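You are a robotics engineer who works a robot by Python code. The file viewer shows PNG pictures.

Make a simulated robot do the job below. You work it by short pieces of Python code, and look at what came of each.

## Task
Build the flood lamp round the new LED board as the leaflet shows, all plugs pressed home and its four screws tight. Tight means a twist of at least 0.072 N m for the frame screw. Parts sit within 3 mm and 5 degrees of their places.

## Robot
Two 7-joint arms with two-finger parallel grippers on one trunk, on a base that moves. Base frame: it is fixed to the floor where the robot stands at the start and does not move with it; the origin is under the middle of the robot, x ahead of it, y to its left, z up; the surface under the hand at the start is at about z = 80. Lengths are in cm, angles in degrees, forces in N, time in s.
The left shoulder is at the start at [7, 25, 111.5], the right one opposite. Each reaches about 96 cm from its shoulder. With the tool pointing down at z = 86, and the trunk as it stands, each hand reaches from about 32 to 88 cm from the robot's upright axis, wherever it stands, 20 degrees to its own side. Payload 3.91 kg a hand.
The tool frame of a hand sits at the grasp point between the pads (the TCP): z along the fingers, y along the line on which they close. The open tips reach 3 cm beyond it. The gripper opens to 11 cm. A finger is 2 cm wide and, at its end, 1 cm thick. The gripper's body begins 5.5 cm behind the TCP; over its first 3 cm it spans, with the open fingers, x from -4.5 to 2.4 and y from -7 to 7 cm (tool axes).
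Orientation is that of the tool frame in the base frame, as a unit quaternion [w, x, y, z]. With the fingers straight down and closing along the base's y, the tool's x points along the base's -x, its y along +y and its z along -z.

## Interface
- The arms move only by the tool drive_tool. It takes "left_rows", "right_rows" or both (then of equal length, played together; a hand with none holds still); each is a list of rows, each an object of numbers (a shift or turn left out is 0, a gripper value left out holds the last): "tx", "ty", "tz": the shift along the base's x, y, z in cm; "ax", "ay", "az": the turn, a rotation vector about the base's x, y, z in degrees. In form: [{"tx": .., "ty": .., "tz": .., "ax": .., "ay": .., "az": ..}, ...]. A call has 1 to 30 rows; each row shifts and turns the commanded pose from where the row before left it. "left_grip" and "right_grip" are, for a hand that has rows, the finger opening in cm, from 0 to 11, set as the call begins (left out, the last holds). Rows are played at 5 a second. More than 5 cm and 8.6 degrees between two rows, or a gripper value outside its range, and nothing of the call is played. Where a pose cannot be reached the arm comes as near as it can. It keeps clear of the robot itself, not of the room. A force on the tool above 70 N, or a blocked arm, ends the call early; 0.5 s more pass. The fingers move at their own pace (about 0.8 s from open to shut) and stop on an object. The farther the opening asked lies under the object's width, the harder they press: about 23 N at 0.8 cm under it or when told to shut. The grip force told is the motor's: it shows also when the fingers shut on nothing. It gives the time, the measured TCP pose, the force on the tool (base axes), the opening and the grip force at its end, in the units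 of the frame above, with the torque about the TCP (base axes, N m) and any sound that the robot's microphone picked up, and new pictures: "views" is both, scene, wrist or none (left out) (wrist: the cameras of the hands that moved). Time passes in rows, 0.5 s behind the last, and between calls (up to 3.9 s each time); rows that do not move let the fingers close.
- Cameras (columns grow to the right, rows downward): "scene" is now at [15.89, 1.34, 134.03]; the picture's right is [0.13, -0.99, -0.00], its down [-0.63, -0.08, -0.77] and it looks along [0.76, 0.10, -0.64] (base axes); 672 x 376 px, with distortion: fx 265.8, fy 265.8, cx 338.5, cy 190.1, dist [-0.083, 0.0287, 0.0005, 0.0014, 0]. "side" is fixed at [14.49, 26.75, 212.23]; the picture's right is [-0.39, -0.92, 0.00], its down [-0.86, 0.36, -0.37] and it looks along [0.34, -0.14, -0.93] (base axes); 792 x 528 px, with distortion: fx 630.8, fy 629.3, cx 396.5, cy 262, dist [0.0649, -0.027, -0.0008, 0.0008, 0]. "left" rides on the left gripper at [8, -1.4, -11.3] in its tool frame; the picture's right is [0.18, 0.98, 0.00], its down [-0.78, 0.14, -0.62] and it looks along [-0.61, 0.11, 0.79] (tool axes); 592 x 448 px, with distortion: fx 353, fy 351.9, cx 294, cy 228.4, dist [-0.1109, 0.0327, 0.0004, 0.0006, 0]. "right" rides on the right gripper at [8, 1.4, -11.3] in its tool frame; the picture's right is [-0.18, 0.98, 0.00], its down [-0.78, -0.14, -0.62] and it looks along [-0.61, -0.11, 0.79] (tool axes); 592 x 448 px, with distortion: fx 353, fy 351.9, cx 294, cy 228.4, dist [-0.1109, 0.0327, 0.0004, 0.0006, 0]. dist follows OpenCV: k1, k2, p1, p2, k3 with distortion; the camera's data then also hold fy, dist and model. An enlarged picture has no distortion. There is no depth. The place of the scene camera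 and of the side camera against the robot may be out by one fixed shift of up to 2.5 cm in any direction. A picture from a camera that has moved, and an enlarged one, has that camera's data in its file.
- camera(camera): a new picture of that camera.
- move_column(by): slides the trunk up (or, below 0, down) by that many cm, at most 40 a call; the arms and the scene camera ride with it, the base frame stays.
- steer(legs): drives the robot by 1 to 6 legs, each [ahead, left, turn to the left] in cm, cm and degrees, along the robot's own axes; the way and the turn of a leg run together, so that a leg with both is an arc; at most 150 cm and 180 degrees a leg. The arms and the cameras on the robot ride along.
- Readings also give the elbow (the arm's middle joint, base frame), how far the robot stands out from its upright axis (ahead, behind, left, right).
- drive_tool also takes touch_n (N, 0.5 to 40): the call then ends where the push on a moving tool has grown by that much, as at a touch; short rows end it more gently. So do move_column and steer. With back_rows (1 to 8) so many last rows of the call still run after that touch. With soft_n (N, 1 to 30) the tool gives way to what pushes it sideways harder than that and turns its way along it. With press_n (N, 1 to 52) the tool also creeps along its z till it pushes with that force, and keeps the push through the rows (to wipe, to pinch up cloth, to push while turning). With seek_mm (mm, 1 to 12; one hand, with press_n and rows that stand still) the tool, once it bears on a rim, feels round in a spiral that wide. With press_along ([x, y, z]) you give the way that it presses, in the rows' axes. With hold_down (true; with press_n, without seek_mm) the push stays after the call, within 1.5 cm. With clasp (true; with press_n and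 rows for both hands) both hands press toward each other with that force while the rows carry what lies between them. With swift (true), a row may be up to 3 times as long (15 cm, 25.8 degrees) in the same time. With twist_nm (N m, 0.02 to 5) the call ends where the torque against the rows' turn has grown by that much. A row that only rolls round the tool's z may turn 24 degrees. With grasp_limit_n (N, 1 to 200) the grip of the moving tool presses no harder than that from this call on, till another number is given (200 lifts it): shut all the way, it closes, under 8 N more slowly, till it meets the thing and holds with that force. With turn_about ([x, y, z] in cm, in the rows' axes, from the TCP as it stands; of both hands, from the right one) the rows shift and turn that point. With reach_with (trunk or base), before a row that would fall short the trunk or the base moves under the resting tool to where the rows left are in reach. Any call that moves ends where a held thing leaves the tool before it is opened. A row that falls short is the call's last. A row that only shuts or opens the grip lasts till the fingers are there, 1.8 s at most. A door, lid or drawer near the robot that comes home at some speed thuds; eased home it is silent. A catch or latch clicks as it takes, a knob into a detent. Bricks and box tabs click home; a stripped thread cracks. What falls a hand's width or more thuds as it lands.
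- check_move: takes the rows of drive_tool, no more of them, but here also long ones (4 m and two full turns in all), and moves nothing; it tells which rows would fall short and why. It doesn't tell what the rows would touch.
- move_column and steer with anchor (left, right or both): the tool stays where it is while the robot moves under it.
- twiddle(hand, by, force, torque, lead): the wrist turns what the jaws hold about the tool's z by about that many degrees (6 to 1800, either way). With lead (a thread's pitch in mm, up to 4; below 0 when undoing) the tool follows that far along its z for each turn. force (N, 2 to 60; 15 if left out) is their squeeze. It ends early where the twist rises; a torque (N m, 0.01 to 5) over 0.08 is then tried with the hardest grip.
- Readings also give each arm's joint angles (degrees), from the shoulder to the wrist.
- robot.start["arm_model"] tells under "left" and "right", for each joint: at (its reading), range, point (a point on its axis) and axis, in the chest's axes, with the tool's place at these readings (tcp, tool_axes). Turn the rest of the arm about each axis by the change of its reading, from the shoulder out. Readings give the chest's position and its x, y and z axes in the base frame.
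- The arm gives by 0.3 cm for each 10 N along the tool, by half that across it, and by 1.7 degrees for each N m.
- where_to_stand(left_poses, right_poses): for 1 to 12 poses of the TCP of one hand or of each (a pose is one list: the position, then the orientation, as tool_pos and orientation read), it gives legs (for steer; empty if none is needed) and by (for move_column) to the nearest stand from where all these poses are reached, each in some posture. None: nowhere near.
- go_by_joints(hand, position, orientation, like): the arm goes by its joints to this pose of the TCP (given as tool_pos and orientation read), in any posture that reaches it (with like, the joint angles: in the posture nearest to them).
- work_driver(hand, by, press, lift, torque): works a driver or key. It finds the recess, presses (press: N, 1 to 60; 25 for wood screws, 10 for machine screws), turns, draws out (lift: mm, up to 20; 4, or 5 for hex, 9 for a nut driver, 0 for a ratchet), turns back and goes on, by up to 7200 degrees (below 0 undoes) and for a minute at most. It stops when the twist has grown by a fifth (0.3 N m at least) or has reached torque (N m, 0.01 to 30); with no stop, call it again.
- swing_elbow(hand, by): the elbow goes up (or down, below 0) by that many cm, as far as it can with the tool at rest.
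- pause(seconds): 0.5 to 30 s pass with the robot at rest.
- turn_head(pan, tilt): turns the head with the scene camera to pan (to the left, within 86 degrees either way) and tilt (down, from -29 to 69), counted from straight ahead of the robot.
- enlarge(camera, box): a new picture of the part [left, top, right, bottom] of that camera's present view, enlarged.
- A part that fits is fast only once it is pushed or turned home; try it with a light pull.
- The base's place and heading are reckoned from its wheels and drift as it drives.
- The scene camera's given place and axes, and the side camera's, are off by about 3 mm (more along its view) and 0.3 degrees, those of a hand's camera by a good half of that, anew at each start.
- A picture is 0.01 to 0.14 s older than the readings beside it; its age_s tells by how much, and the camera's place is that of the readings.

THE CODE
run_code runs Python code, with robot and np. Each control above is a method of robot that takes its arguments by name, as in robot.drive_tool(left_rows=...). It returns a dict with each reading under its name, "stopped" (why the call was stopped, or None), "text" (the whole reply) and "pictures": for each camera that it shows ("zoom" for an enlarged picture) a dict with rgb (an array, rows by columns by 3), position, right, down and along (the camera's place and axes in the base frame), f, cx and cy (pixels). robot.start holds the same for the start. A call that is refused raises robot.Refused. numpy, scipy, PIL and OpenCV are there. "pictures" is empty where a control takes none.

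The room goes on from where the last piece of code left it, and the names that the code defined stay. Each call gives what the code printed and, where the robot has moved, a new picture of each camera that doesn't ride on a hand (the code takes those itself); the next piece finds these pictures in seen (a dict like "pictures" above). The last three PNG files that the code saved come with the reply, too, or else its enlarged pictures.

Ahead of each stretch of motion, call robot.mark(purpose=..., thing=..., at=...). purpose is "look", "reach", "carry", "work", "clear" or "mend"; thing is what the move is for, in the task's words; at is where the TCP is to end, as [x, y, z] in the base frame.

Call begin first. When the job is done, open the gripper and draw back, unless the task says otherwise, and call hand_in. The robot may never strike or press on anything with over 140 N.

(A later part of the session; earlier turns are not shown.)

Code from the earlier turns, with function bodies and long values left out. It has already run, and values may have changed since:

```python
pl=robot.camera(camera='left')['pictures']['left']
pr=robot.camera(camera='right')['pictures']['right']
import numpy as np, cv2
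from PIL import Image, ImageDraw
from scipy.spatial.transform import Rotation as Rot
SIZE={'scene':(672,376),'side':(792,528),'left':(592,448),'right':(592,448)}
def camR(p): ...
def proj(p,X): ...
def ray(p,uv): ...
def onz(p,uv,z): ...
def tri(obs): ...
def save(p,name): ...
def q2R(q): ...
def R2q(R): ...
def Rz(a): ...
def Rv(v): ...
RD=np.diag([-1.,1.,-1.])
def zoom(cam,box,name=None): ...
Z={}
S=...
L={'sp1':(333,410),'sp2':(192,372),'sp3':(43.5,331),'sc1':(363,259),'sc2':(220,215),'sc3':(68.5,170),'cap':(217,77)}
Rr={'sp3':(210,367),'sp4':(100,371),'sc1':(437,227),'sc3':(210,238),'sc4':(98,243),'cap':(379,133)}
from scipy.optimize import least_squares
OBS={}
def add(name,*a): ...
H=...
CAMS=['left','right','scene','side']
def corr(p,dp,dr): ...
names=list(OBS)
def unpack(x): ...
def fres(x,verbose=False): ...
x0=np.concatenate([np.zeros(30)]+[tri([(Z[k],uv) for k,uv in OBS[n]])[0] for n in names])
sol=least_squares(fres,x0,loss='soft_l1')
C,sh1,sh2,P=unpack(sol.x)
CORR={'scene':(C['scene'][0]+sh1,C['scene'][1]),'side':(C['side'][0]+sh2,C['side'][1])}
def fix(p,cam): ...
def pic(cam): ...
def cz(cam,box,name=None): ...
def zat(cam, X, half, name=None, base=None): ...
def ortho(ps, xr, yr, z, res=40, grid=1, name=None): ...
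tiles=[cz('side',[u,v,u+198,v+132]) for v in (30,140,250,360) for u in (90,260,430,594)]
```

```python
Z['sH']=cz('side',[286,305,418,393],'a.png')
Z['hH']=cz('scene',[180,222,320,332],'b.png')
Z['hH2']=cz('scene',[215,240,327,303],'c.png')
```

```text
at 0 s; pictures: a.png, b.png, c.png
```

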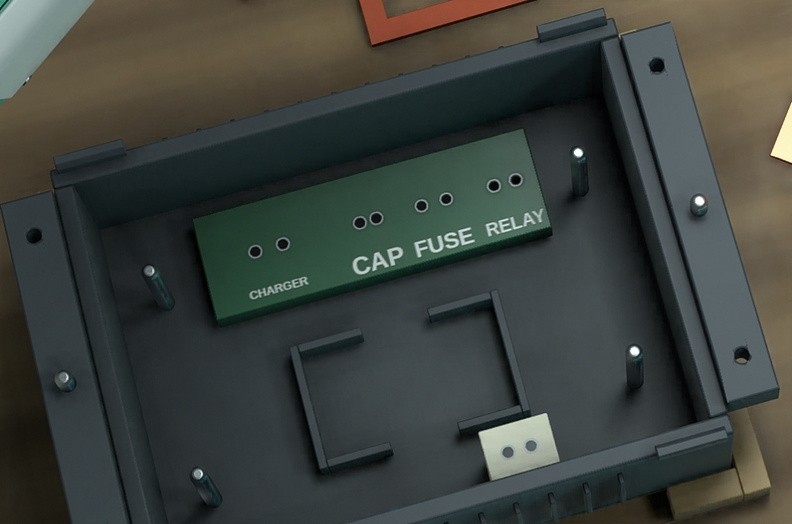

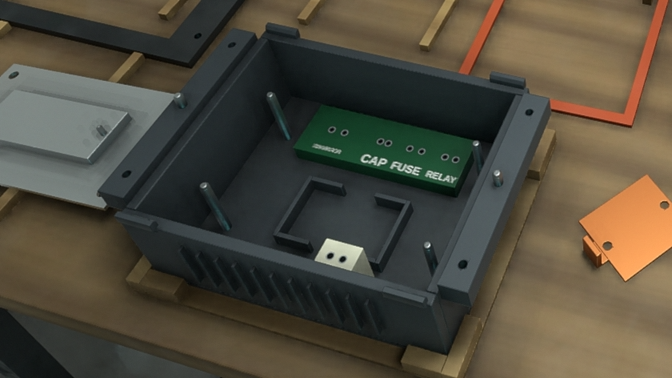

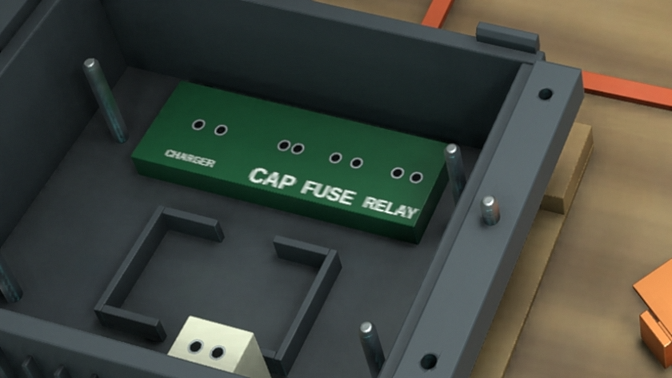

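```python
for k in list(Z):
    if k[0] in 'sh' and k not in('sH','hH','hH2') and not Z[k].get('fixed'):
        Z[k]=fix(Z[k],Z[k]['cam']); Z[k]['fixed']=True
F={}
def T(n,*a):
    X,res=tri([(Z[k],uv) for k,uv in zip(a[::2],a[1::2])]); F[n]=X; return X,res
data=[('chg1','sH',(255,251.5),'hH2',(198.5,124.5)),('chg2','sH',(282.5,244),'hH2',(220.5,130)),
('cap1','sH',(360,223),'hH2',(284,145.5)),('cap2','sH',(376.5,218.5),'hH2',(297.5,148.5)),
('fus1','sH',(421.5,206),'hH2',(335.5,158)),('fus2','sH',(446.5,199),'hH2',(356.5,163)),
('rel1','sH',(493.5,186),'hH2',(397.5,173)),('rel2','sH',(515.5,180),'hH2',(416,177.5)),
('soc1','sH',(508,452.5),'hH2',(196,346.5)),('soc2','sH',(531,446),'hH2',(217.5,352.5)),
('pFL','sH',(150,270),'hH2',(89.5,62.5)),('pFR','sH',(578.5,153),'hH2',(451,148.5)),('pNR','sH',(634.5,351),'hH2',(366,327)),('pNL','sH',(197.5,474),'hH',(204,185)),
('hFL','sH',(34,235.5),'hH',(231.5,45)),('hFR','sH',(657,65),'hH2',(545.5,94)),('hNR','sH',(742,355),'hH2',(429,361)),('hNL','s2',(107.5,463.5),'hH',(126.5,174)),
('dL','sH',(62.5,378),'hH',(177.5,96.5)),('dR','sH',(699,200),'hH2',(489,201)),
('pcbFL','sH',(193,218.5),'hH2',(181,81)),('pcbNR','sH',(551,225),'hH2',(417,226)),('pcbNL','sH',(216,319),'hH2',(132,156)),
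('brFL','sH',(290,348),'hH2',(162,206)),('brFR','sH',(497,291),'hH2',(339,251)),('brNL','sH',(319,470),'hH2',(94,309)),
('socFL','sH',(479,431.5),'hH2',(190,316)),('socFR','sH',(547,413.5),'hH2',(253,332)),
('flFR','sH',(670,22),'hH2',(582,69)),('flNR','sH',(779,389),'hH',(470,293)),('flNL','s2',(93,502),'hH',(97,191)),
('wFL','sH',(51,172),'hH',(258,37)),('wNR','sH',(731,431),'hH',(436,301))]
for d in data: print(d[0],*T(*d))
hc=np.mean([F[k] for k in ['hFL','hFR','hNR','hNL']],0); 
v=(F['hFL']-F['hFR']+F['hNL']-F['hNR']); yaw=np.degrees(np.arctan2(-v[0],v[1])); print(hc,yaw)
for k in F: 
    w=Rz(yaw).T@(F[k]-hc); print(k,np.r_[w[:2],F[k][2]])
```

```text
chg1 [49.243 26.398 82.422] [0.001 0.001]
chg2 [49.112 25.416 82.423] [0.001 0.001]
cap1 [48.751 22.634 82.417] [0.005 0.005]
cap2 [48.666 22.04  82.449] [0.007 0.007]
fus1 [48.472 20.416 82.408] [0.006 0.006]
fus2 [48.354 19.514 82.424] [0.003 0.003]
rel1 [48.159 17.804 82.366] [0.011 0.011]
rel2 [48.042 17.012 82.402] [0.006 0.006]
soc1 [38.51  21.022 86.32 ] [0.022 0.022]
soc2 [38.405 20.235 86.332] [0.02 0.02]
pFL [49.072 29.883 86.06 ] [0.005 0.005]
pFR [47.13  14.885 86.066] [0.008 0.008]
pNR [40.046 15.792 86.043] [0.012 0.012]
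pNL [41.978 30.815 86.02 ] [0.024 0.024]
hFL [51.075 32.968 88.361] [0.009 0.009]
hFR [48.344 11.419 88.339] [0.009 0.009]
hNR [38.068 12.735 88.358] [0.024 0.024]
hNL [40.78  34.241 88.424] [0.004 0.004]
dL [45.945 33.656 89.241] [0.003 0.003]
dR [43.231 12.068 89.297] [0.014 0.014]
pcbFL [51.212 27.991 82.377] [0.009 0.009]
pcbNR [46.125 16.447 82.162] [0.032 0.032]
pcbNL [47.581 28.502 82.268] [0.01 0.01]
brFL [45.678 26.479 82.108] [0.043 0.043]
brFR [44.718 19.072 82.13 ] [0.061 0.061]
brNL [41.29  27.092 82.215] [0.028 0.028]
socFL [39.53  21.657 86.285] [0.002 0.002]
socFR [39.195 19.326 86.395] [0.027 0.027]
flFR [49.612 10.377 88.286] [0.044 0.044]
flNR [36.64  12.005 88.093] [0.077 0.077]
flNL [39.533 35.345 88.37 ] [0.003 0.003]
wFL [52.908 31.918 87.56 ] [0.308 0.308]
wNR [36.177 13.913 87.453] [0.169 0.169]
[44.567 22.841 88.37 ] -7.205612013492446
chg1 [ 4.193  4.116 82.422]
chg2 [ 4.186  3.125 82.423]
cap1 [ 4.177  0.32  82.417]
cap2 [ 4.167 -0.28  82.449]
fus1 [ 4.178 -1.916 82.408]
fus2 [ 4.174 -2.826 82.424]
rel1 [ 4.196 -4.547 82.366]
rel2 [ 4.178 -5.347 82.402]
soc1 [-5.78  -2.564 86.32 ]
soc2 [-5.786 -3.358 86.332]
pFL [ 3.586  7.552 86.06 ]
pFR [ 3.541 -7.571 86.066]
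pNR [-3.601 -7.56  86.043]
pNL [-3.569  7.587 86.02 ]
hFL [ 5.187 10.864 88.361]
hFR [  5.18  -10.858  88.339]
hNR [ -5.18  -10.841  88.358]
hNL [-5.187 10.836 88.424]
dL [ 0.011 10.903 89.241]
dR [  0.026 -10.855  89.297]
pcbFL [ 5.947  5.944 82.377]
pcbNR [ 2.348 -6.147 82.162]
pcbNL [ 2.28   5.995 82.268]
brFL [ 0.646  3.748 82.108]
brFR [ 0.623 -3.72  82.13 ]
brNL [-3.784  3.807 82.215]
socFL [-4.848 -1.806 86.285]
socFR [-4.888 -4.16  86.395]
flFR [  6.569 -11.733  88.286]
flNR [ -6.505 -11.745  88.093]
flNL [-6.563 11.774 88.37 ]
wFL [ 7.136 10.052 87.56 ]
wNR [-7.204 -9.91  87.453]
at 0 s; pictures: none, as the robot has not moved
```

```python
Z['hP']=cz('scene',[355,230,467,293],'a.png')
Z['hF']=cz('scene',[225,80,337,180],'b.png')
Z['hF2']=cz('scene',[480,110,672,240],'c.png')
```

```text
at 0 s; pictures: a.png, b.png, c.png
```

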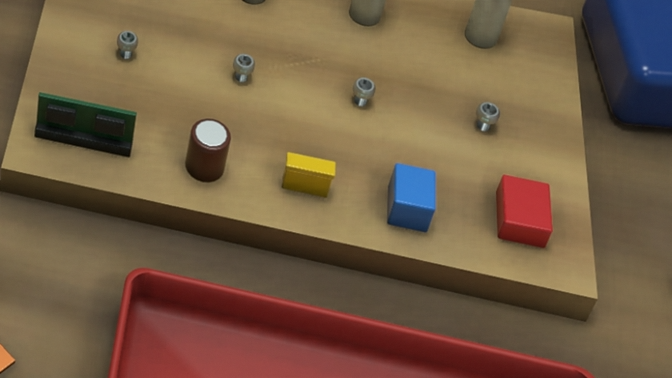

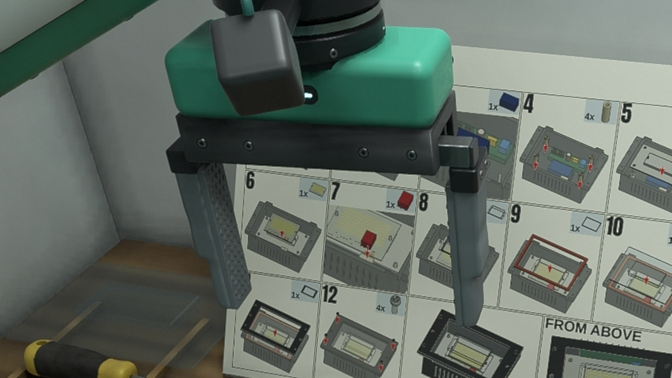

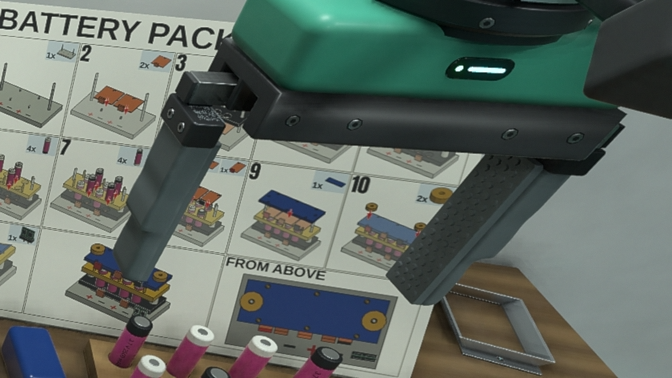

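```python
def planeview(p,O,A,B,ar,br,res=80,grid=1,name=None):
    # picture right = A, down = B
    a=ar[0]+(np.arange(int((ar[1]-ar[0])*res))+.5)/res; b=br[0]+(np.arange(int((br[1]-br[0])*res))+.5)/res
    Bb,Aa=np.meshgrid(b,a,indexing='ij'); G=np.asarray(O)+Aa[...,None]*np.asarray(A)+Bb[...,None]*np.asarray(B)
    uv=proj(p,G).astype(np.float32)
    out=cv2.remap(np.ascontiguousarray(p['rgb']),uv[...,0],uv[...,1],cv2.INTER_CUBIC)
    if grid:
        im=Image.fromarray(out); d=ImageDraw.Draw(im,'RGBA')
        for x in np.arange(np.ceil(br[0]/grid)*grid,br[1],grid):
            v=(x-br[0])*res-.5; d.line([(0,v),(out.shape[1],v)],fill=(0,255,255,70)); d.text((2,v),'%g'%round(x,2),fill=(255,255,0,255))
        for y in np.arange(np.ceil(ar[0]/grid)*grid,ar[1],grid):
            u=(y-ar[0])*res-.5; d.line([(u,0),(u,out.shape[0])],fill=(0,255,255,70)); d.text((u+1,2),'%g'%round(y,2),fill=(255,255,0,255))
        out=np.array(im)
    if name: save(out,name)
    return out
tl=np.array(robot.start['left_tool_pos']); tr=np.array(robot.start['right_tool_pos'])
planeview(Z['hF'],tl+[-1,0,0],[0,-1,0],[0,0,-1],(-9,9),(-8,4),res=60,name='a.png')
planeview(Z['hF2'],tr+[-1,0,0],[0,-1,0],[0,0,-1],(-9,9),(-8,4),res=60,name='b.png')
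p=zoom('left',[0,120,200,330],'c.png')
```

```text
at 0 s; pictures: a.png, b.png, c.png
```

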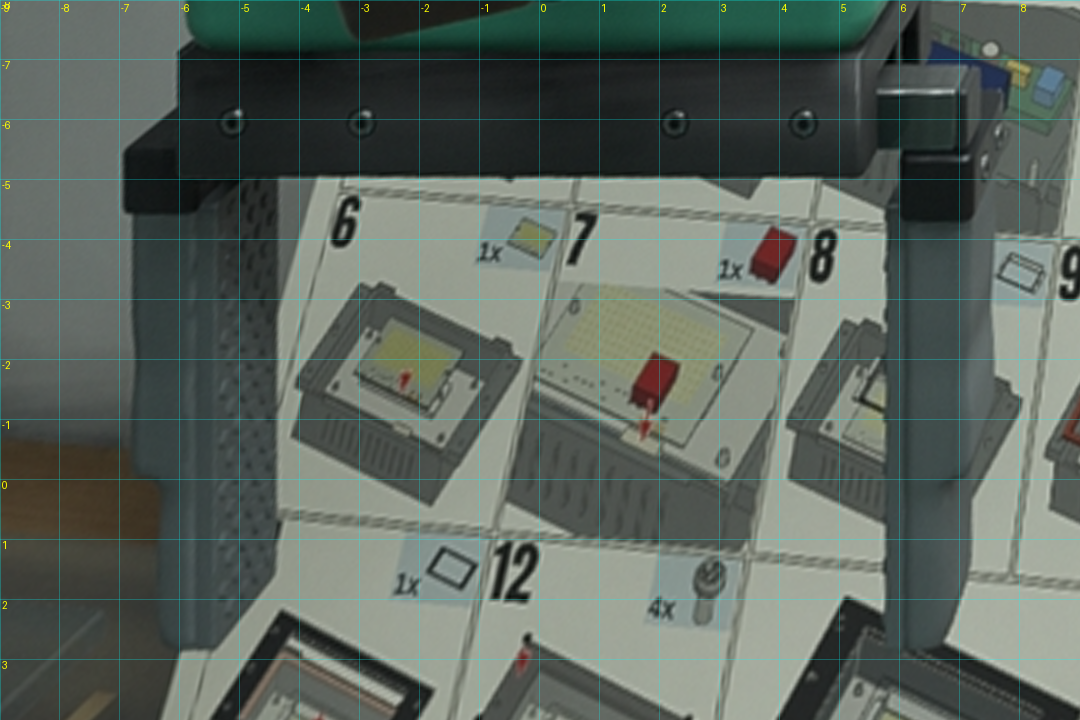

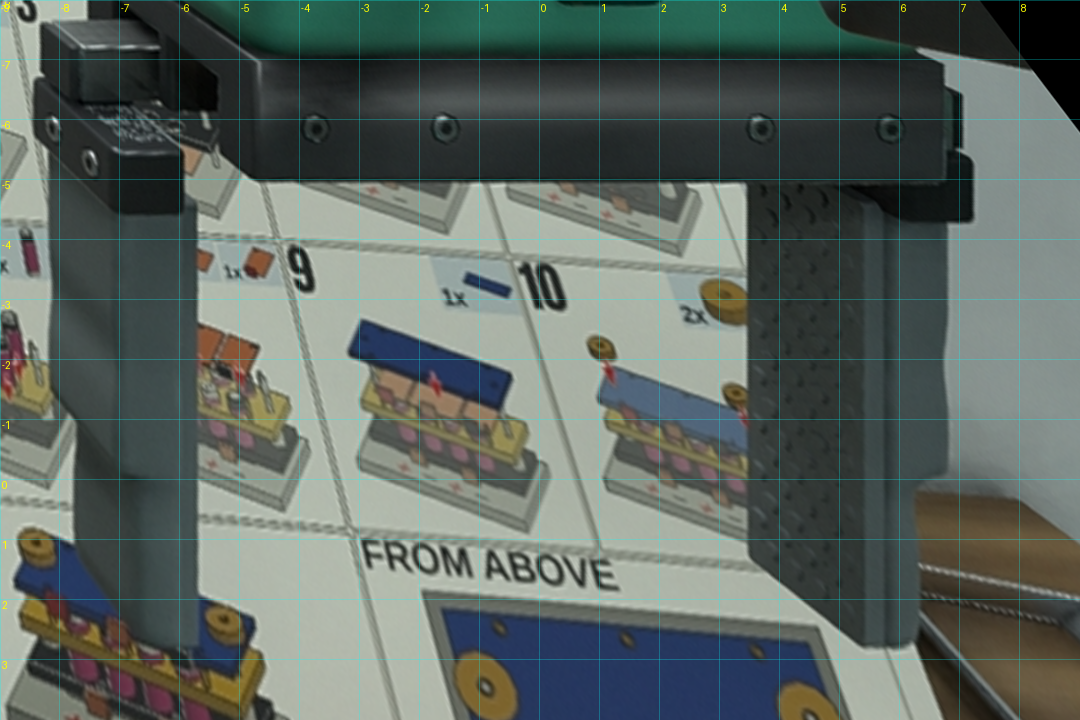

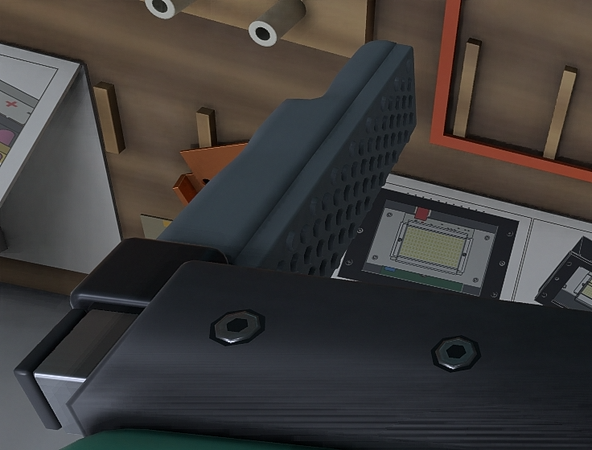

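```python
Z['sP']=cz('side',[420,235,530,308],'a.png')
Z['rP']=cz('right',[325,100,425,175],'b.png')
Z['rP2']=cz('right',[405,95,505,170],'c.png')
```

```text
at 0 s; pictures: a.png, b.png, c.png
```

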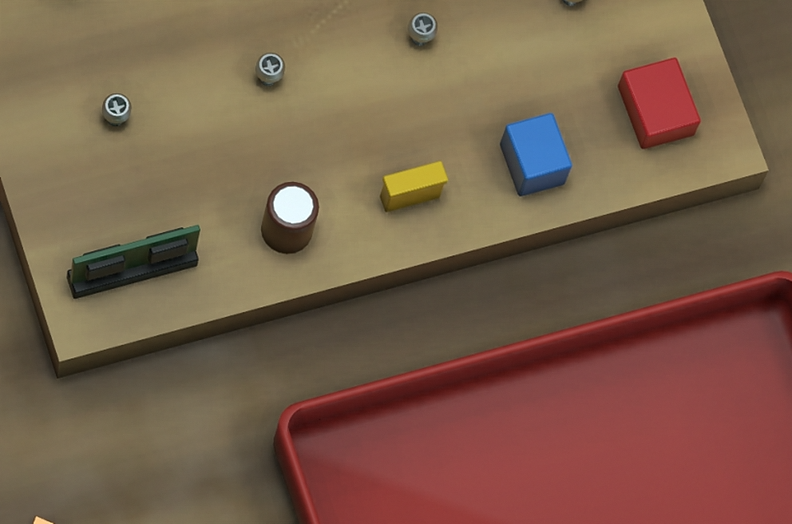

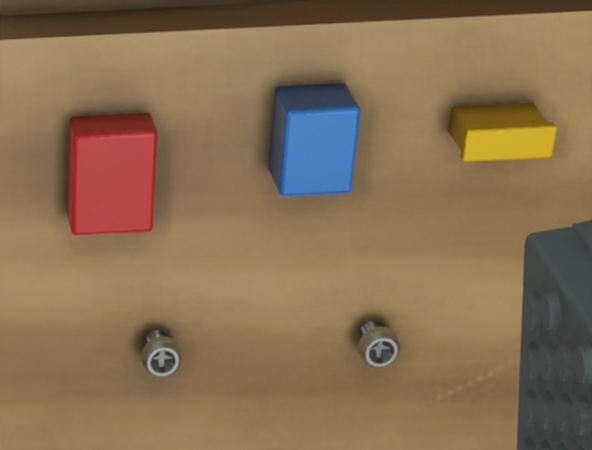

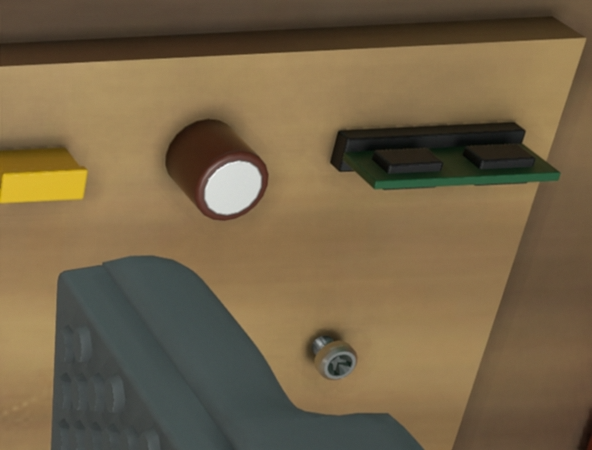

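```python
R0={h:q2R(robot.start[h+'_orientation']) for h in('left','right')}
HC={h:(R0[h].T@C[h][0],R0[h].T@C[h][1]) for h in('left','right')}   # tool-frame corrections
NOM={'left':None,'right':None}
for h,p in(('left',pl),('right',pr)):
    NOM[h]=(R0[h].T@(p['position']-np.array(robot.start[h+'_tool_pos'])),camR(p)@R0[h])
print(NOM)
def fix(p,cam):
    if cam in CORR: q=corr(p,*CORR[cam])
    else:
        Rt=camR(p).T@NOM[cam][1]   # tool axes in base
        q=corr(p,Rt@HC[cam][0],Rt@HC[cam][1]); q['Rt']=Rt; q['tcp']=np.asarray(p['position'])-Rt@NOM[cam][0]; q['raw']={k:v for k,v in p.items() if k!='rgb'}
    q['cam']=cam; q['fixed']=True; return q
for k in list(Z):
    if k[0] in 'lr': Z[k]=fix(Z[k],Z[k]['cam'])
YAW=-7.2; RH=Rz(YAW); HCEN=np.array([hc[0],hc[1],0.])
def H2B(u,v,z): return HCEN+RH@np.array([u,v,z],float)
def B2H(X): return RH.T@(np.asarray(X)-HCEN)
data=[('redTNL','sP',(634,124),'hP',(501,202),'rP',(156,131)),('redTNR','sP',(699,121),'hP',(552,209),'rP',(72,135)),('redTFL','sP',(623,71),'hP',(503,175),'rP',(154,230)),('redTFR','sP',(677,58),'hP',(550,182),'rP',(73,234)),
('redBNR','sP',(695,135),'hP',(546,247),'rP',(71,117)),('redBNL','sP',(642,149),'hP',(499,239),'rP',(150,113)),
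('bluTNL','sP',(524,178),'hP',(392,194),'rP',(360,106)),('bluTNR','sP',(571,167),'hP',(435,201),'rP',(287,110)),('bluTFL','sP',(506,125),'hP',(396,164),'rP',(352,192)),('bluTFR','sP',(553,113),'hP',(436,169),'rP',(281,196)),
('bluBNR','sP',(565,184),'hP',(429,232),'rP',(276,86)),('bluBNL','sP',(520,195),'hP',(387,225),'rP',(345,83)),
('yTNL','sP',(389,195),'hP',(286,166),'rP',(556,125)),('yTNR','sP',(447,180),'hP',(335,174),'rP',(466,129)),('yTFL','sP',(384,176),'hP',(288,153),'rP',(552,156)),('yTFR','sP',(442,161),'hP',(335,160),'rP',(463,161)),
('yBNR','sP',(440,197),'hP',(328,196),'rP',(452,107)),('yBNL','sP',(386,211),'hP',(282,188),'rP',(534,102)),
('capT','sP',(293,205),'hP',(211,134),'rP2',(232.5,188)),
('chTL','sP',(73,259),'hP',(39,95),'rP2',(559,176)),('chTR','sP',(199,228),'hP',(137,111),'rP2',(374,185)),('chBNL','sP',(74,298),'hP',(35,136),'rP2',(517,122)),('chBNR','sP',(198,265),'hP',(130,155),'rP2',(339,130)),
('holdTNR','sP',(767,170),'hP',(596,299)),('holdBNR','sP',(761,188),'hP',(587,320)),('holdTNL','sP',(59,361),'hP',(3,169),'rP2',(586,38)),('holdBNL','sP',(57,377),'rP2',(549,16))]
for d in data:
    X,res=T(*d); print(d[0],X,B2H(X),res)
```

```text
{'left': (array([  8.103,  -1.73 , -11.474]), array([[ 0.178,  0.984, -0.   ],
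       [-0.776,  0.14 , -0.615],
       [-0.605,  0.11 ,  0.788]])), 'right': (array([  8.123,   1.617, -11.267]), array([[-0.178,  0.984, -0.001],
       [-0.775, -0.141, -0.616],
       [-0.607, -0.109,  0.787]]))}
redTNL [ 53.25  -17.603  83.347] [ 13.684 -39.037  83.347] [0.203 0.283 0.418]
redTNR [ 52.577 -19.288  84.058] [ 13.227 -40.792  84.058] [0.218 0.359 0.356]
redTFL [ 55.121 -17.999  83.113] [ 15.589 -39.194  83.113] [0.039 0.06  0.042]
redTFR [ 54.849 -19.714  83.258] [ 15.535 -40.93   83.258] [0.028 0.026 0.005]
redBNR [ 52.669 -19.445  82.129] [ 13.338 -40.936  82.129] [0.029 0.046 0.021]
redBNL [ 52.928 -17.763  81.98 ] [ 13.384 -39.236  81.98 ] [0.022 0.063 0.042]
bluTNL [ 53.037 -13.5    83.653] [ 12.958 -34.992  83.653] [0.038 0.137 0.132]
bluTNR [ 52.786 -15.001  83.801] [ 12.897 -36.513  83.801] [0.111 0.157 0.139]
bluTFL [ 54.83  -13.789  83.467] [ 14.773 -35.054  83.467] [0.023 0.063 0.045]
bluTFR [ 54.606 -15.272  83.623] [ 14.737 -36.553  83.623] [0.032 0.028 0.006]
bluBNR [ 52.796 -15.062  82.078] [ 12.915 -36.572  82.078] [0.05  0.074 0.026]
bluBNL [ 53.04  -13.589  81.935] [ 12.972 -35.081  81.935] [0.041 0.05  0.037]
yTNL [54.173 -9.518 83.409] [ 13.586 -30.9    83.409] [0.032 0.032 0.024]
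yTNR [ 53.916 -11.367  83.498] [ 13.562 -32.766  83.498] [0.04  0.044 0.038]
yTFL [54.771 -9.614 83.498] [ 14.191 -30.92   83.498] [0.026 0.052 0.036]
yTFR [ 54.532 -11.439  83.589] [ 14.183 -32.76   83.589] [0.014 0.019 0.013]
yBNR [ 53.943 -11.329  82.057] [ 13.584 -32.726  82.057] [0.035 0.044 0.01 ]
yBNL [54.179 -9.584 81.972] [ 13.601 -30.964  81.972] [0.027 0.036 0.024]
capT [54.865 -6.539 84.035] [ 13.899 -27.858  84.035] [0.006 0.039 0.037]
chTL [55.788  0.355 84.213] [ 13.951 -20.902  84.213] [0.046 0.062 0.04 ]
chTR [55.242 -3.581 84.363] [ 13.902 -24.875  84.363] [0.061 0.06  0.028]
chBNL [55.362  0.394 82.023] [ 13.523 -20.917  82.023] [0.016 0.043 0.029]
chBNR [54.846 -3.526 82.071] [ 13.503 -24.87   82.071] [0.016 0.017 0.007]
holdTNR [ 50.869 -21.074  81.743] [ 11.757 -42.778  81.743] [0.012 0.012]
holdBNR [ 50.764 -21.078  80.455] [ 11.652 -42.795  80.455] [0.008 0.008]
holdTNL [53.724  1.603 81.868] [ 11.747 -19.923  81.868] [0.033 0.093 0.064]
holdBNL [53.766  1.612 80.27 ] [ 11.787 -19.908  80.27 ] [0.002 0.002]
at 0 s; pictures: none, as the robot has not moved
```

```python
r=robot.camera(camera='left'); print(r['text']); print(r.keys())
Z['sW']=cz('side',[340,300,420,353],'a.png')
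Z['hW']=cz('scene',[270,235,330,290],'b.png')
Z['lW']=cz('left',[245,0,345,60],'c.png')
```

```text
taken
dict_keys(['stopped', 'text', 'taken', 'pictures'])
at 0 s; pictures: a.png, b.png, c.png
```

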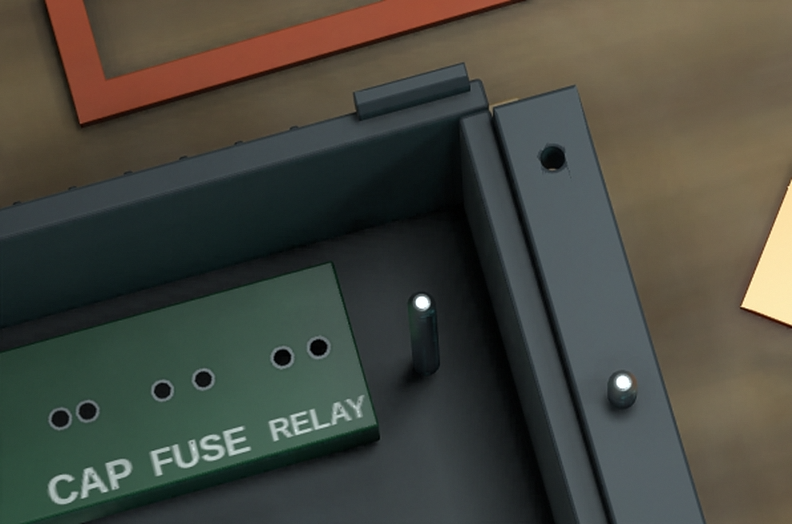

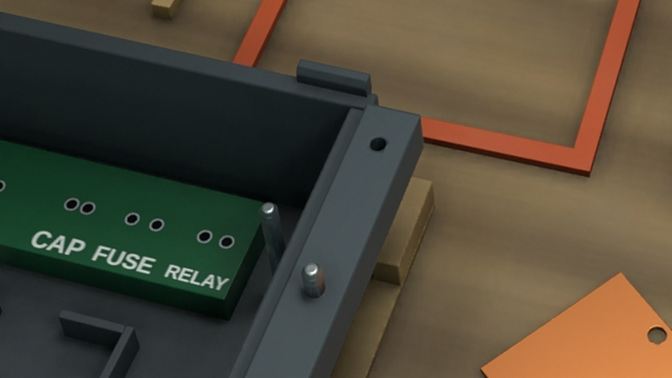

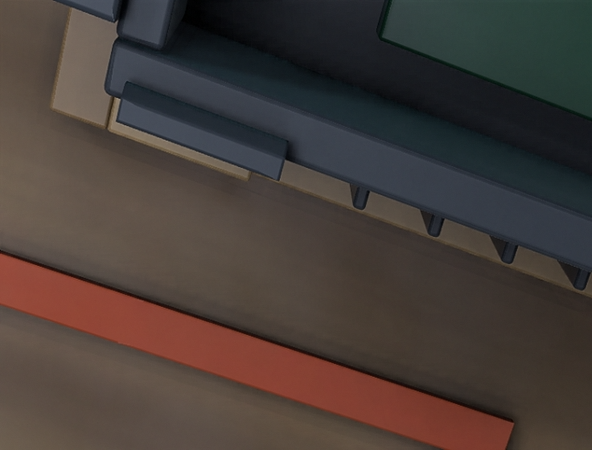

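```python
data=[('wallInTop','sW',(459,118),'hW',(349,108),'lW',(162,49)),
('lugFL','sW',(353,92),'hW',(299,59),'lW',(280,180)),('lugFR','sW',(465,62),'hW',(370,74),'lW',(117,121)),
('lugNLb','sW',(358,120),'hW',(297,82)),
('wallEndOut','sW',(482,80),'lW',(106,91)),('wallEndIn','sW',(488,110),'lW',(115,39)),
('flangeIn','sW',(493,109),'hW',(368,105)),('flangeOut','sW',(576,85),'hW',(421,116)),
('pcbFR','sW',(332,262),'lW',(379,38)),('pcbNRb','sW',(379,440),'hW',(228,319)),('pcbNRt','sW',(379,425),'hW',(224,299)),
('gNRo','hW',(590,172),'lW',(0,0))]
for d in data[:-1]:
    X,res=T(*d); print(d[0],X,B2H(X),res)
print(B2H(onz(Z['sW'],(464,211),81.3)), B2H(onz(Z['sW'],(464,211),81.5)))
Z['hB']=cz('scene',[125,232,205,290],'a.png')
Z['hL']=cz('scene',[245,178,305,215],'b.png')
Z['sG']=cz('side',[105,185,237,273],'c.png')
```

```text
wallInTop [50.053 12.811 87.688] [ 6.7   -9.263 87.688] [0.004 0.025 0.023]
lugFL [51.227 14.685 88.384] [ 7.63  -7.257 88.384] [0.012 0.028 0.017]
lugFR [50.941 12.305 88.351] [ 7.644 -9.654 88.351] [0.012 0.004 0.012]
lugNLb [50.843 14.754 87.668] [ 7.241 -7.236 87.668] [0.004 0.004]
wallEndOut [50.71  12.045 87.416] [ 7.448 -9.94  87.416] [0.02 0.02]
wallEndIn [50.101 12.125 87.247] [ 6.834 -9.938 87.247] [0.021 0.021]
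flangeIn [49.819 12.129 88.229] [ 6.554 -9.969 88.229] [0.02 0.02]
flangeOut [49.601 10.363 88.272] [  6.559 -11.748  88.272] [0.01 0.01]
pcbFR [49.714 16.01  82.222] [ 5.963 -6.132 82.222] [0.009 0.009]
pcbNRb [45.962 16.509 81.254] [ 2.177 -6.107 81.254] [0.013 0.013]
pcbNRt [45.971 16.469 82.442] [ 2.191 -6.145 82.442] [0.005 0.005]
[ 6.536 -9.206 81.3  ] [ 6.481 -9.194 81.5  ]
at 0 s; pictures: a.png, b.png, c.png
```

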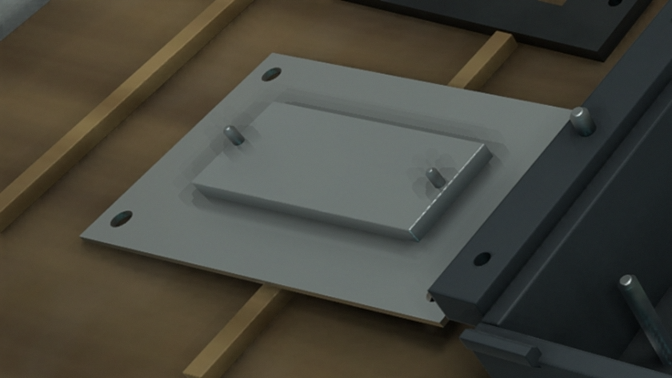

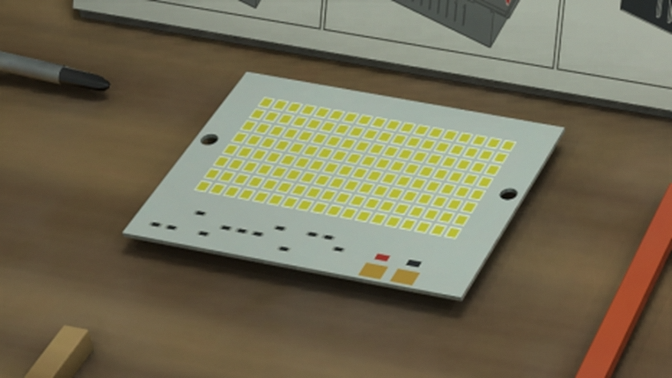

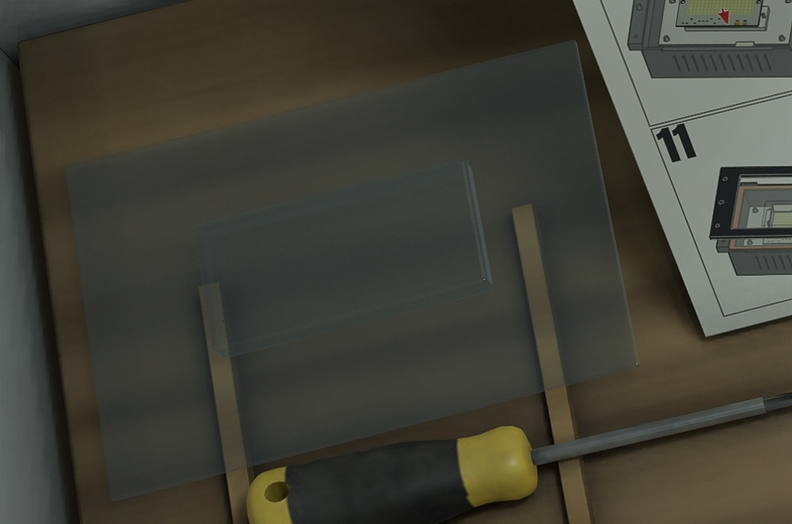

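```python
ST={'r':robot.start}
LOG=[]
def upd(r):
    ST['r']=r; LOG.append({k:v for k,v in r.items() if k!='pictures'}); return r
def pose(h):
    r=ST['r']; return np.array(r[h+'_tool_pos'],float),q2R(r[h+'_orientation'])
def Ry(yaw,tilt=0): # tool down, turned by yaw; tilt>0: fingers point away from the camera side
    return Rz(yaw)@Rv([0,-tilt,0])@RD
def dense(p0,pts,rad):
    P=[np.asarray(p0,float)]+[np.asarray(p,float) for p in pts]
    out=[P[0]]; 
    for i in range(1,len(P)-1):
        a,b,c=P[i-1],P[i],P[i+1]; la=np.linalg.norm(b-a); lc=np.linalg.norm(c-b)
        if la<1e-6 or lc<1e-6: continue
        r=rad[i-1] if hasattr(rad,'__len__') else rad
        ra=min(r,la*(0.5 if i>1 else 0.9)); rc=min(r,lc*(0.5 if i<len(P)-2 else 0.9))
        s=b+(a-b)/la*ra; e=b+(c-b)/lc*rc
        for t in np.linspace(0,1,25): out.append((1-t)**2*s+2*t*(1-t)*b+t*t*e)
    out.append(P[-1]); return np.array(out)
def plan(p0,R0_,pts,R1=None,rad=5,vmax=4.2,wmax=8.0,rot=(0.0,1.0),n=None,nmin=2):
    D=dense(p0,pts,rad); s=np.r_[0,np.cumsum(np.linalg.norm(np.diff(D,axis=0),axis=1))]; Ltot=s[-1]
    rv=np.zeros(3) if R1 is None else (R1 if np.ndim(R1)==1 else Rot.from_matrix(R1@R0_.T).as_rotvec(degrees=True))
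    def mk(n):
        k=np.arange(n)+.5; e=min(3,n/2.); w=np.minimum(1,np.minimum(k,n-k)/e+0.05); u=np.r_[0,np.cumsum(w)]/w.sum()
        Ps=np.stack([np.interp(u*Ltot,s,D[:,j]) for j in range(3)],1) if Ltot>1e-9 else np.tile(D[0],(n+1,1))
        a=np.clip((u-rot[0])/(rot[1]-rot[0]),0,1)
        return np.diff(Ps,axis=0),np.diff(a)[:,None]*rv
    if n is None:
        n=nmin
        while True:
            dP,dR=mk(n)
            if np.linalg.norm(dP,axis=1).max()<=vmax and np.linalg.norm(dR,axis=1).max()<=wmax: break
            n+=1
    dP,dR=mk(n)
    return [dict(tx=float(a[0]),ty=float(a[1]),tz=float(a[2]),ax=float(b[0]),ay=float(b[1]),az=float(b[2])) for a,b in zip(dP,dR)]
def show(r,hs=('left',)):
    print('t',r.get('clock'),'stopped',r['stopped'])
    for h in hs:
        p,R=np.array(r[h+'_tool_pos']),q2R(r[h+'_orientation'])
        print(h,p,'H',B2H(p),'rot',Rot.from_matrix(R@RD.T).as_rotvec(degrees=True),'F',r[h+'_wrist_force'],'M',r[h+'_moment'],'w',r[h+'_grip_width'],'gf',r[h+'_grasp_force'])
        print('   q',r[h+'_joint angles'],'elbow',r[h+'_elbow'])
def row(d=(0,0,0),a=(0,0,0)): return dict(tx=float(d[0]),ty=float(d[1]),tz=float(d[2]),ax=float(a[0]),ay=float(a[1]),az=float(a[2]))
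def chk(h,poses):
    p,R=pose(h); rows=[]
    for P_,R_ in poses:
        rows.append(row(np.asarray(P_)-p,Rot.from_matrix(R_@R.T).as_rotvec(degrees=True))); p,R=np.asarray(P_,float),R_
    print(robot.check_move(**{h+'_rows':rows})['text'])
relay=H2B(13.87,-35.8,83.6)
chk('left',[(relay+[0,0,12],Ry(YAW)),(relay+[0,0,2],Ry(YAW)),(relay+[0,0,14],Ry(YAW)),(H2B(4.18,-4.95,97),Ry(YAW)),(H2B(4.18,-4.95,86),Ry(YAW))])
chk('left',[(H2B(13.9,-31.8,97),Ry(YAW+90)),(H2B(13.9,-31.8,85.5),Ry(YAW+90)),(H2B(4.18,3.6,97),Ry(YAW+90)),(H2B(4.18,3.6,86),Ry(YAW+90))])
chk('left',[(H2B(13.9,-31.8,97),Ry(YAW-90)),(H2B(13.9,-31.8,85.5),Ry(YAW-90)),(H2B(4.18,3.6,97),Ry(YAW-90)),(H2B(4.18,3.6,86),Ry(YAW-90))])
chk('right',[([75,-72,95],Ry(-18)),([75,-72,84],Ry(-18))])
chk('right',[([73,-71.5,95],Ry(-18,30)),([73.5,-71.5,84],Ry(-18,30))])
chk('left',[([89,50,95],Ry(YAW-90)),([89,50,84.5],Ry(YAW-90))])
chk('left',[([87,50,95],Ry(YAW,35)),([87.5,50,84.5],Ry(YAW,35))])
```

```text
every row is in reach
every row is in reach
every row is in reach
right hand would fall short: row 1, 2 (row 1: joint 7 at its end (1 is at the shoulder); short by 12.0 cm and 4.0 degrees; no clear posture reaches the last pose from here; it does with the base 20.0 cm ahead and 0.0 to the left; with reach_with the robot looks for a place from which the rows are in reach)
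right hand would fall short: row 2 (row 2: joint 7 at its end (1 is at the shoulder); short by 4.9 cm and 0.0 degrees; another posture of the arm reaches the last pose; with reach_with the robot looks for a place from which the rows are in reach)
left hand would fall short: row 1, 2 (row 1: the arm is stretched; short by 10.4 cm and 20.0 degrees; no clear posture reaches the last pose from here; it does with the base 20.0 cm ahead and 0.0 to the left; with reach_with the robot looks for a place from which the rows are in reach)
every row is in reach
at 0 s; pictures: scene, side
```

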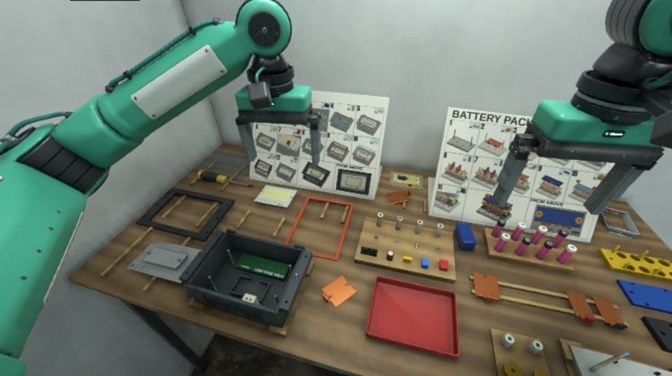

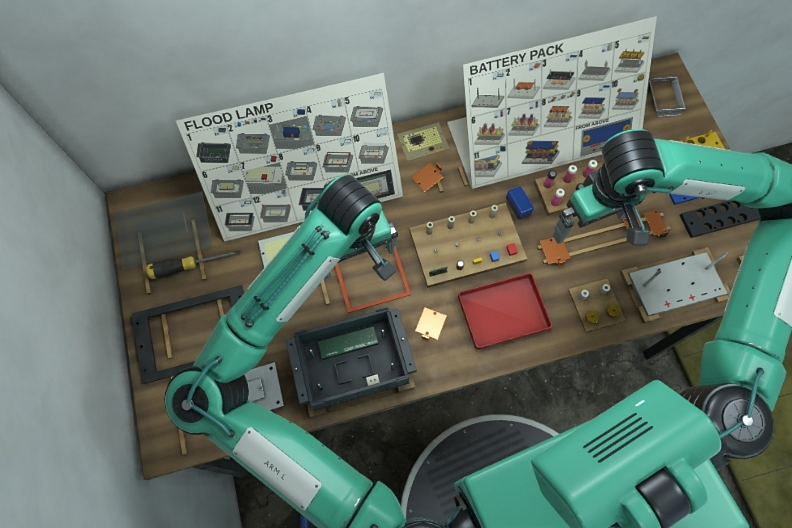

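```python
pL,RL=pose('left'); pR,RR=pose('right')
tgt=np.r_[relay[:2],89.0]
robot.mark(purpose='reach',thing='relay',at=tgt.tolist())
lr=plan(pL,RL,[np.r_[relay[:2],96],tgt],Ry(YAW),rad=8)
rr=plan(pR,RR,[[54,-39,105]],None,n=len(lr))
r=upd(robot.drive_tool(left_rows=lr,right_rows=rr,left_grip=3.2,views='wrist'))
print(len(lr),tgt); show(r,('left','right')); print(r['text'])
for h in('left','right'):
    p=r['pictures'][h]; Rt=camR(p).T@NOM[h][1]
    print(h,p['position']-Rt@np.array([8,-1.4 if h=='left' else 1.4,-11.3]),Rot.from_matrix(Rt@RD.T).as_rotvec(degrees=True))
save(r['pictures']['left'],'a.png')
```

```text
12 [ 53.841 -14.415  89.   ]
t 3.6 stopped None
left [ 53.55 -14.56  89.25] H [ 13.6  -35.98  89.25] rot [-0.115  0.229 -7.224] F [0.9, -0.5, 0.8] M [0.01, -0.01, 0.0] w 3.19 gf 0.0
   q [87.5, -1.2, -91.1, 82.0, 87.6, -88.5, 76.1] elbow [46.93, 22.28, 109.59]
right [ 53.89 -38.87 104.89] H [ 16.984 -60.056 104.89 ] rot [0.    0.115 0.   ] F [0.0, -0.9, -0.4] M [-0.01, 0.01, -0.03] w 10.98 gf 0.0
   q [102.4, 65.5, -85.6, 104.8, -80.9, 103.6, -139.4] elbow [25.16, -60.51, 115.45]
clock: 3.6
left_tool_pos: [53.55, -14.56, 89.25]
left_orientation: [-0.002, 0.063, 0.998, -0.001]
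left_wrist_force: [0.9, -0.5, 0.8]
left_moment: [0.01, -0.01, 0.0]
left_grip_width: 3.19
left_grasp_force: 0.0
left_joint angles: [87.5, -1.2, -91.1, 82.0, 87.6, -88.5, 76.1]
left_elbow: [46.93, 22.28, 109.59]
right_tool_pos: [53.89, -38.87, 104.89]
right_orientation: [-0.001, 0.0, 1.0, 0.0]
right_wrist_force: [0.0, -0.9, -0.4]
right_moment: [-0.01, 0.01, -0.03]
right_grip_width: 10.98
right_grasp_force: 0.0
right_joint angles: [102.4, 65.5, -85.6, 104.8, -80.9, 103.6, -139.4]
right_elbow: [25.16, -60.51, 115.45]
left joints allow a turn about the tool's z of: [240.0, -100.0]
right joints allow a turn about the tool's z of: [310.0, -30.0]
trunk travel left (down, up): [-55.0, 39.0]
robot x, y, heading: [-0.02, -0.26, -0.3]
stands out: [59.4, 29.0, 30.9, 68.2]
chest position: [0.41, -0.29, 111.24]
chest axes: [[1.0, 0.0, -0.0039], [0.0, 1.0, 0.0018], [0.0039, -0.0018, 1.0]]
head pan, tilt: [7.6, 39.5]
left [ 53.597 -14.627  89.143] [ 0.002  0.126 -7.086]
right [ 53.8   -38.743 105.066] [-0.017  0.105  0.067]
at 4 s; pictures: scene, side, a.png
```

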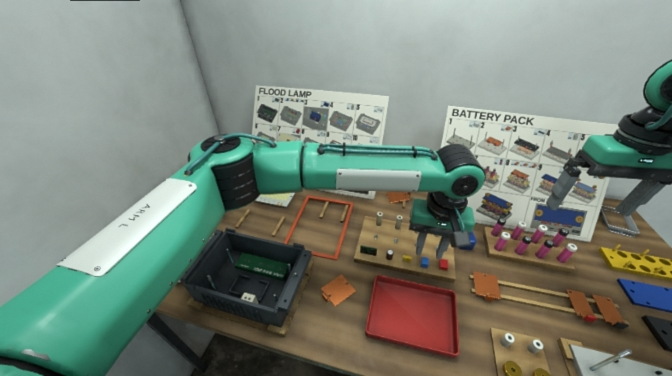

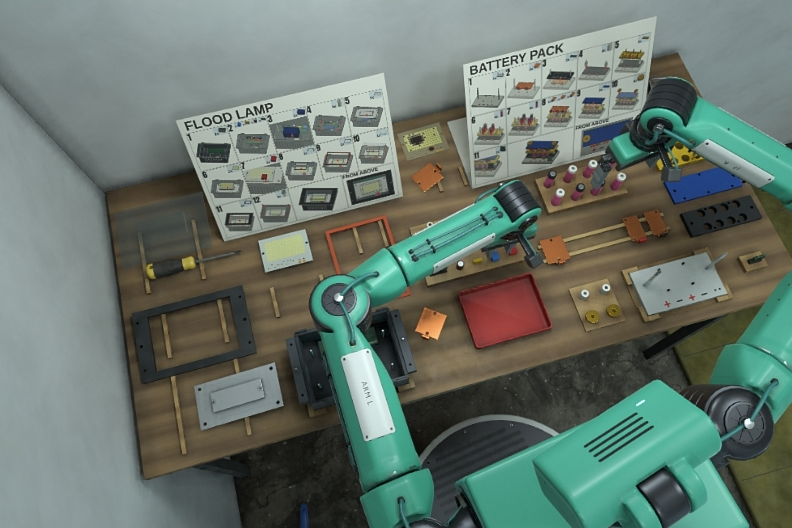

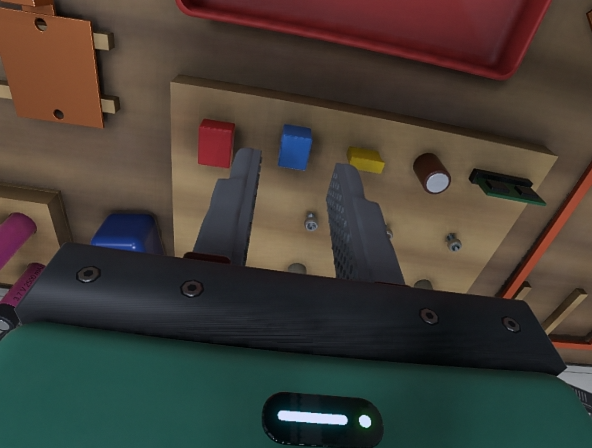

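```python
Z['l5']=cz('left',[235,105,385,220],'a.png')
Z['l6']=cz('left',[380,130,560,266],'b.png')
Z['l7']=cz('left',[180,100,340,240],'c.png')
Z['sPl']=cz('side',[175,350,307,438])
Z['sFr']=cz('side',[120,275,280,392])
Z['sLED']=cz('side',[235,215,345,288])
Z['sGk']=cz('side',[310,200,442,288])
print(Z['l5']['raw'])
```

```text
{'position': array([ 45.51, -15.03, 100.46]), 'right': array([-0.056,  0.999,  0.001]), 'down': array([0.788, 0.043, 0.614]), 'along': array([ 0.613,  0.035, -0.789]), 'f': 1347.5, 'cx': 233.3, 'cy': 482.6, 'age_s': 0.03, 'cam': 'left'}
at 4 s; pictures: a.png, b.png, c.png
```

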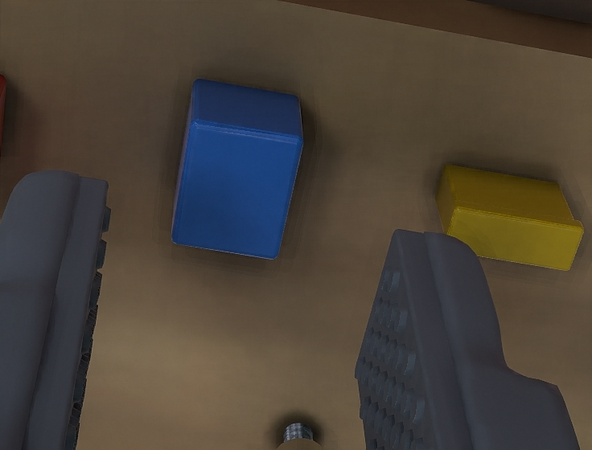

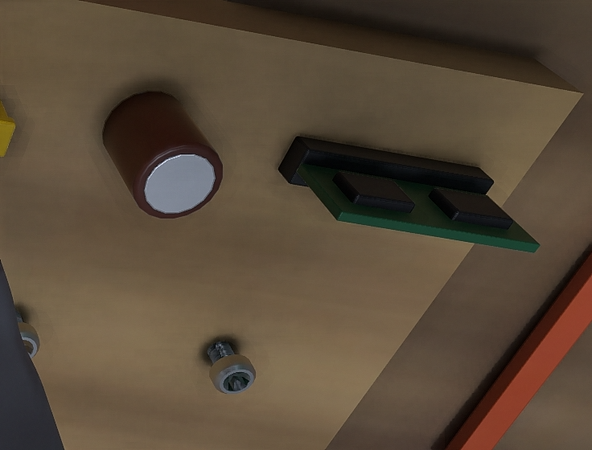

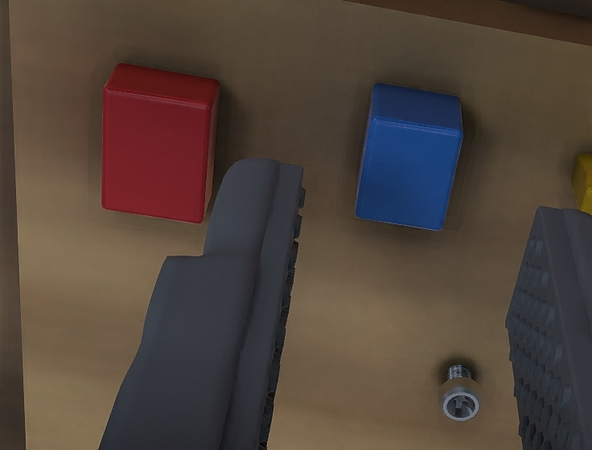

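```python
MOUNT={'left':np.array([8,-1.4,-11.3]),'right':np.array([8,1.4,-11.3])}
def toolcam(p):
    # the same picture, its camera given in the tool frame (nominal mount)
    h=p['cam']; q={k:p[k] for k in p if k in('rgb','f','fy','cx','cy','dist','cam')}
    q['position']=MOUNT[h].copy(); q['right'],q['down'],q['along']=NOM[h][1]; return q
obs=[(toolcam(Z['l5']),(108,181),-1,3.19),(toolcam(Z['l5']),(394,229.5),1,3.19),(toolcam(Z['l7']),(304,166),-1,3.19),(toolcam(Z['l7']),(539,206.5),1,3.19),
(toolcam(Z['l2']),(73,253),-1,10.99),(toolcam(Z['l2']),(538,332.5),1,10.99),(toolcam(Z['l4']),(183,194),1,10.99)]
def f(x): return np.concatenate([proj(p,[x[0],x[1]+s*(w/2+x[3]),x[2]])-uv for p,uv,s,w in obs])
s=least_squares(f,[1,0,3,0]); print(s.x,f(s.x))
def drawbox(p,c,half,z0,z1,yaw,im=None,col=(0,255,0)):
    im=p['rgb'].copy() if im is None else im
    P=np.array([[a*half[0],b*half[1],0] for a,b in((1,1),(1,-1),(-1,-1),(-1,1))])@Rz(yaw).T+np.r_[c[:2],0]
    for z in(z0,z1):
        uv=proj(p,P+[0,0,z]); cv2.polylines(im,[np.round(uv*16).astype(np.int32)],True,col,1,cv2.LINE_AA,4)
    return im
for k,uvs in (('l5',[(190,122),(304,137),(277,262),(171,244)]),('l7',[(365,119),(464,131),(443,232),(355,219)])):
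    print([B2H(onz(Z[k],uv,83.65)) for uv in uvs])
print(B2H(onz(Z['l6'],(181,184),84.06)),B2H(F['capT']), onz(Z['l6'],(235,382),82.93), onz(Z['l7'],(460.5,405),82.93))
print(B2H(Z['l5']['tcp']))
```

```text
[1.225 0.068 2.683 0.06 ] [ 0.6    0.353  1.258 -0.602 -0.192  0.869 -0.504 -0.707 -1.392  1.111  0.032 -1.029 -1.198  0.017]
[array([ 12.759, -36.74 ,  83.65 ]), array([ 12.694, -35.244,  83.65 ]), array([ 14.554, -35.225,  83.65 ]), array([ 14.543, -36.714,  83.65 ])]
[array([ 12.787, -36.823,  83.65 ]), array([ 12.701, -35.239,  83.65 ]), array([ 14.533, -35.206,  83.65 ]), array([ 14.559, -36.71 ,  83.65 ])]
[ 13.71  -28.102  84.06 ] [ 13.899 -27.858  84.035] [60.074 -3.478 82.93 ] [ 58.786 -13.221  82.93 ]
[ 13.756 -35.71   88.969]
at 4 s; pictures: none, as the robot has not moved
```

```python
p=cz('left',[315,150,385,240],'a.png'); Z['l8']=p
tp=toolcam(p)
planeview(tp,[0,0.068+3.19/2+0.06,0],[1,0,0],[0,0,1],(-3,3),(-3,4),res=100,name='b.png',grid=0.5)
tp=toolcam(Z['l4'])
planeview(tp,[0,0.068+10.99/2+0.06,0],[1,0,0],[0,0,1],(-3,3),(-3,4),res=100,name='c.png',grid=0.5)
```

```text
at 4 s; pictures: a.png, b.png, c.png
```

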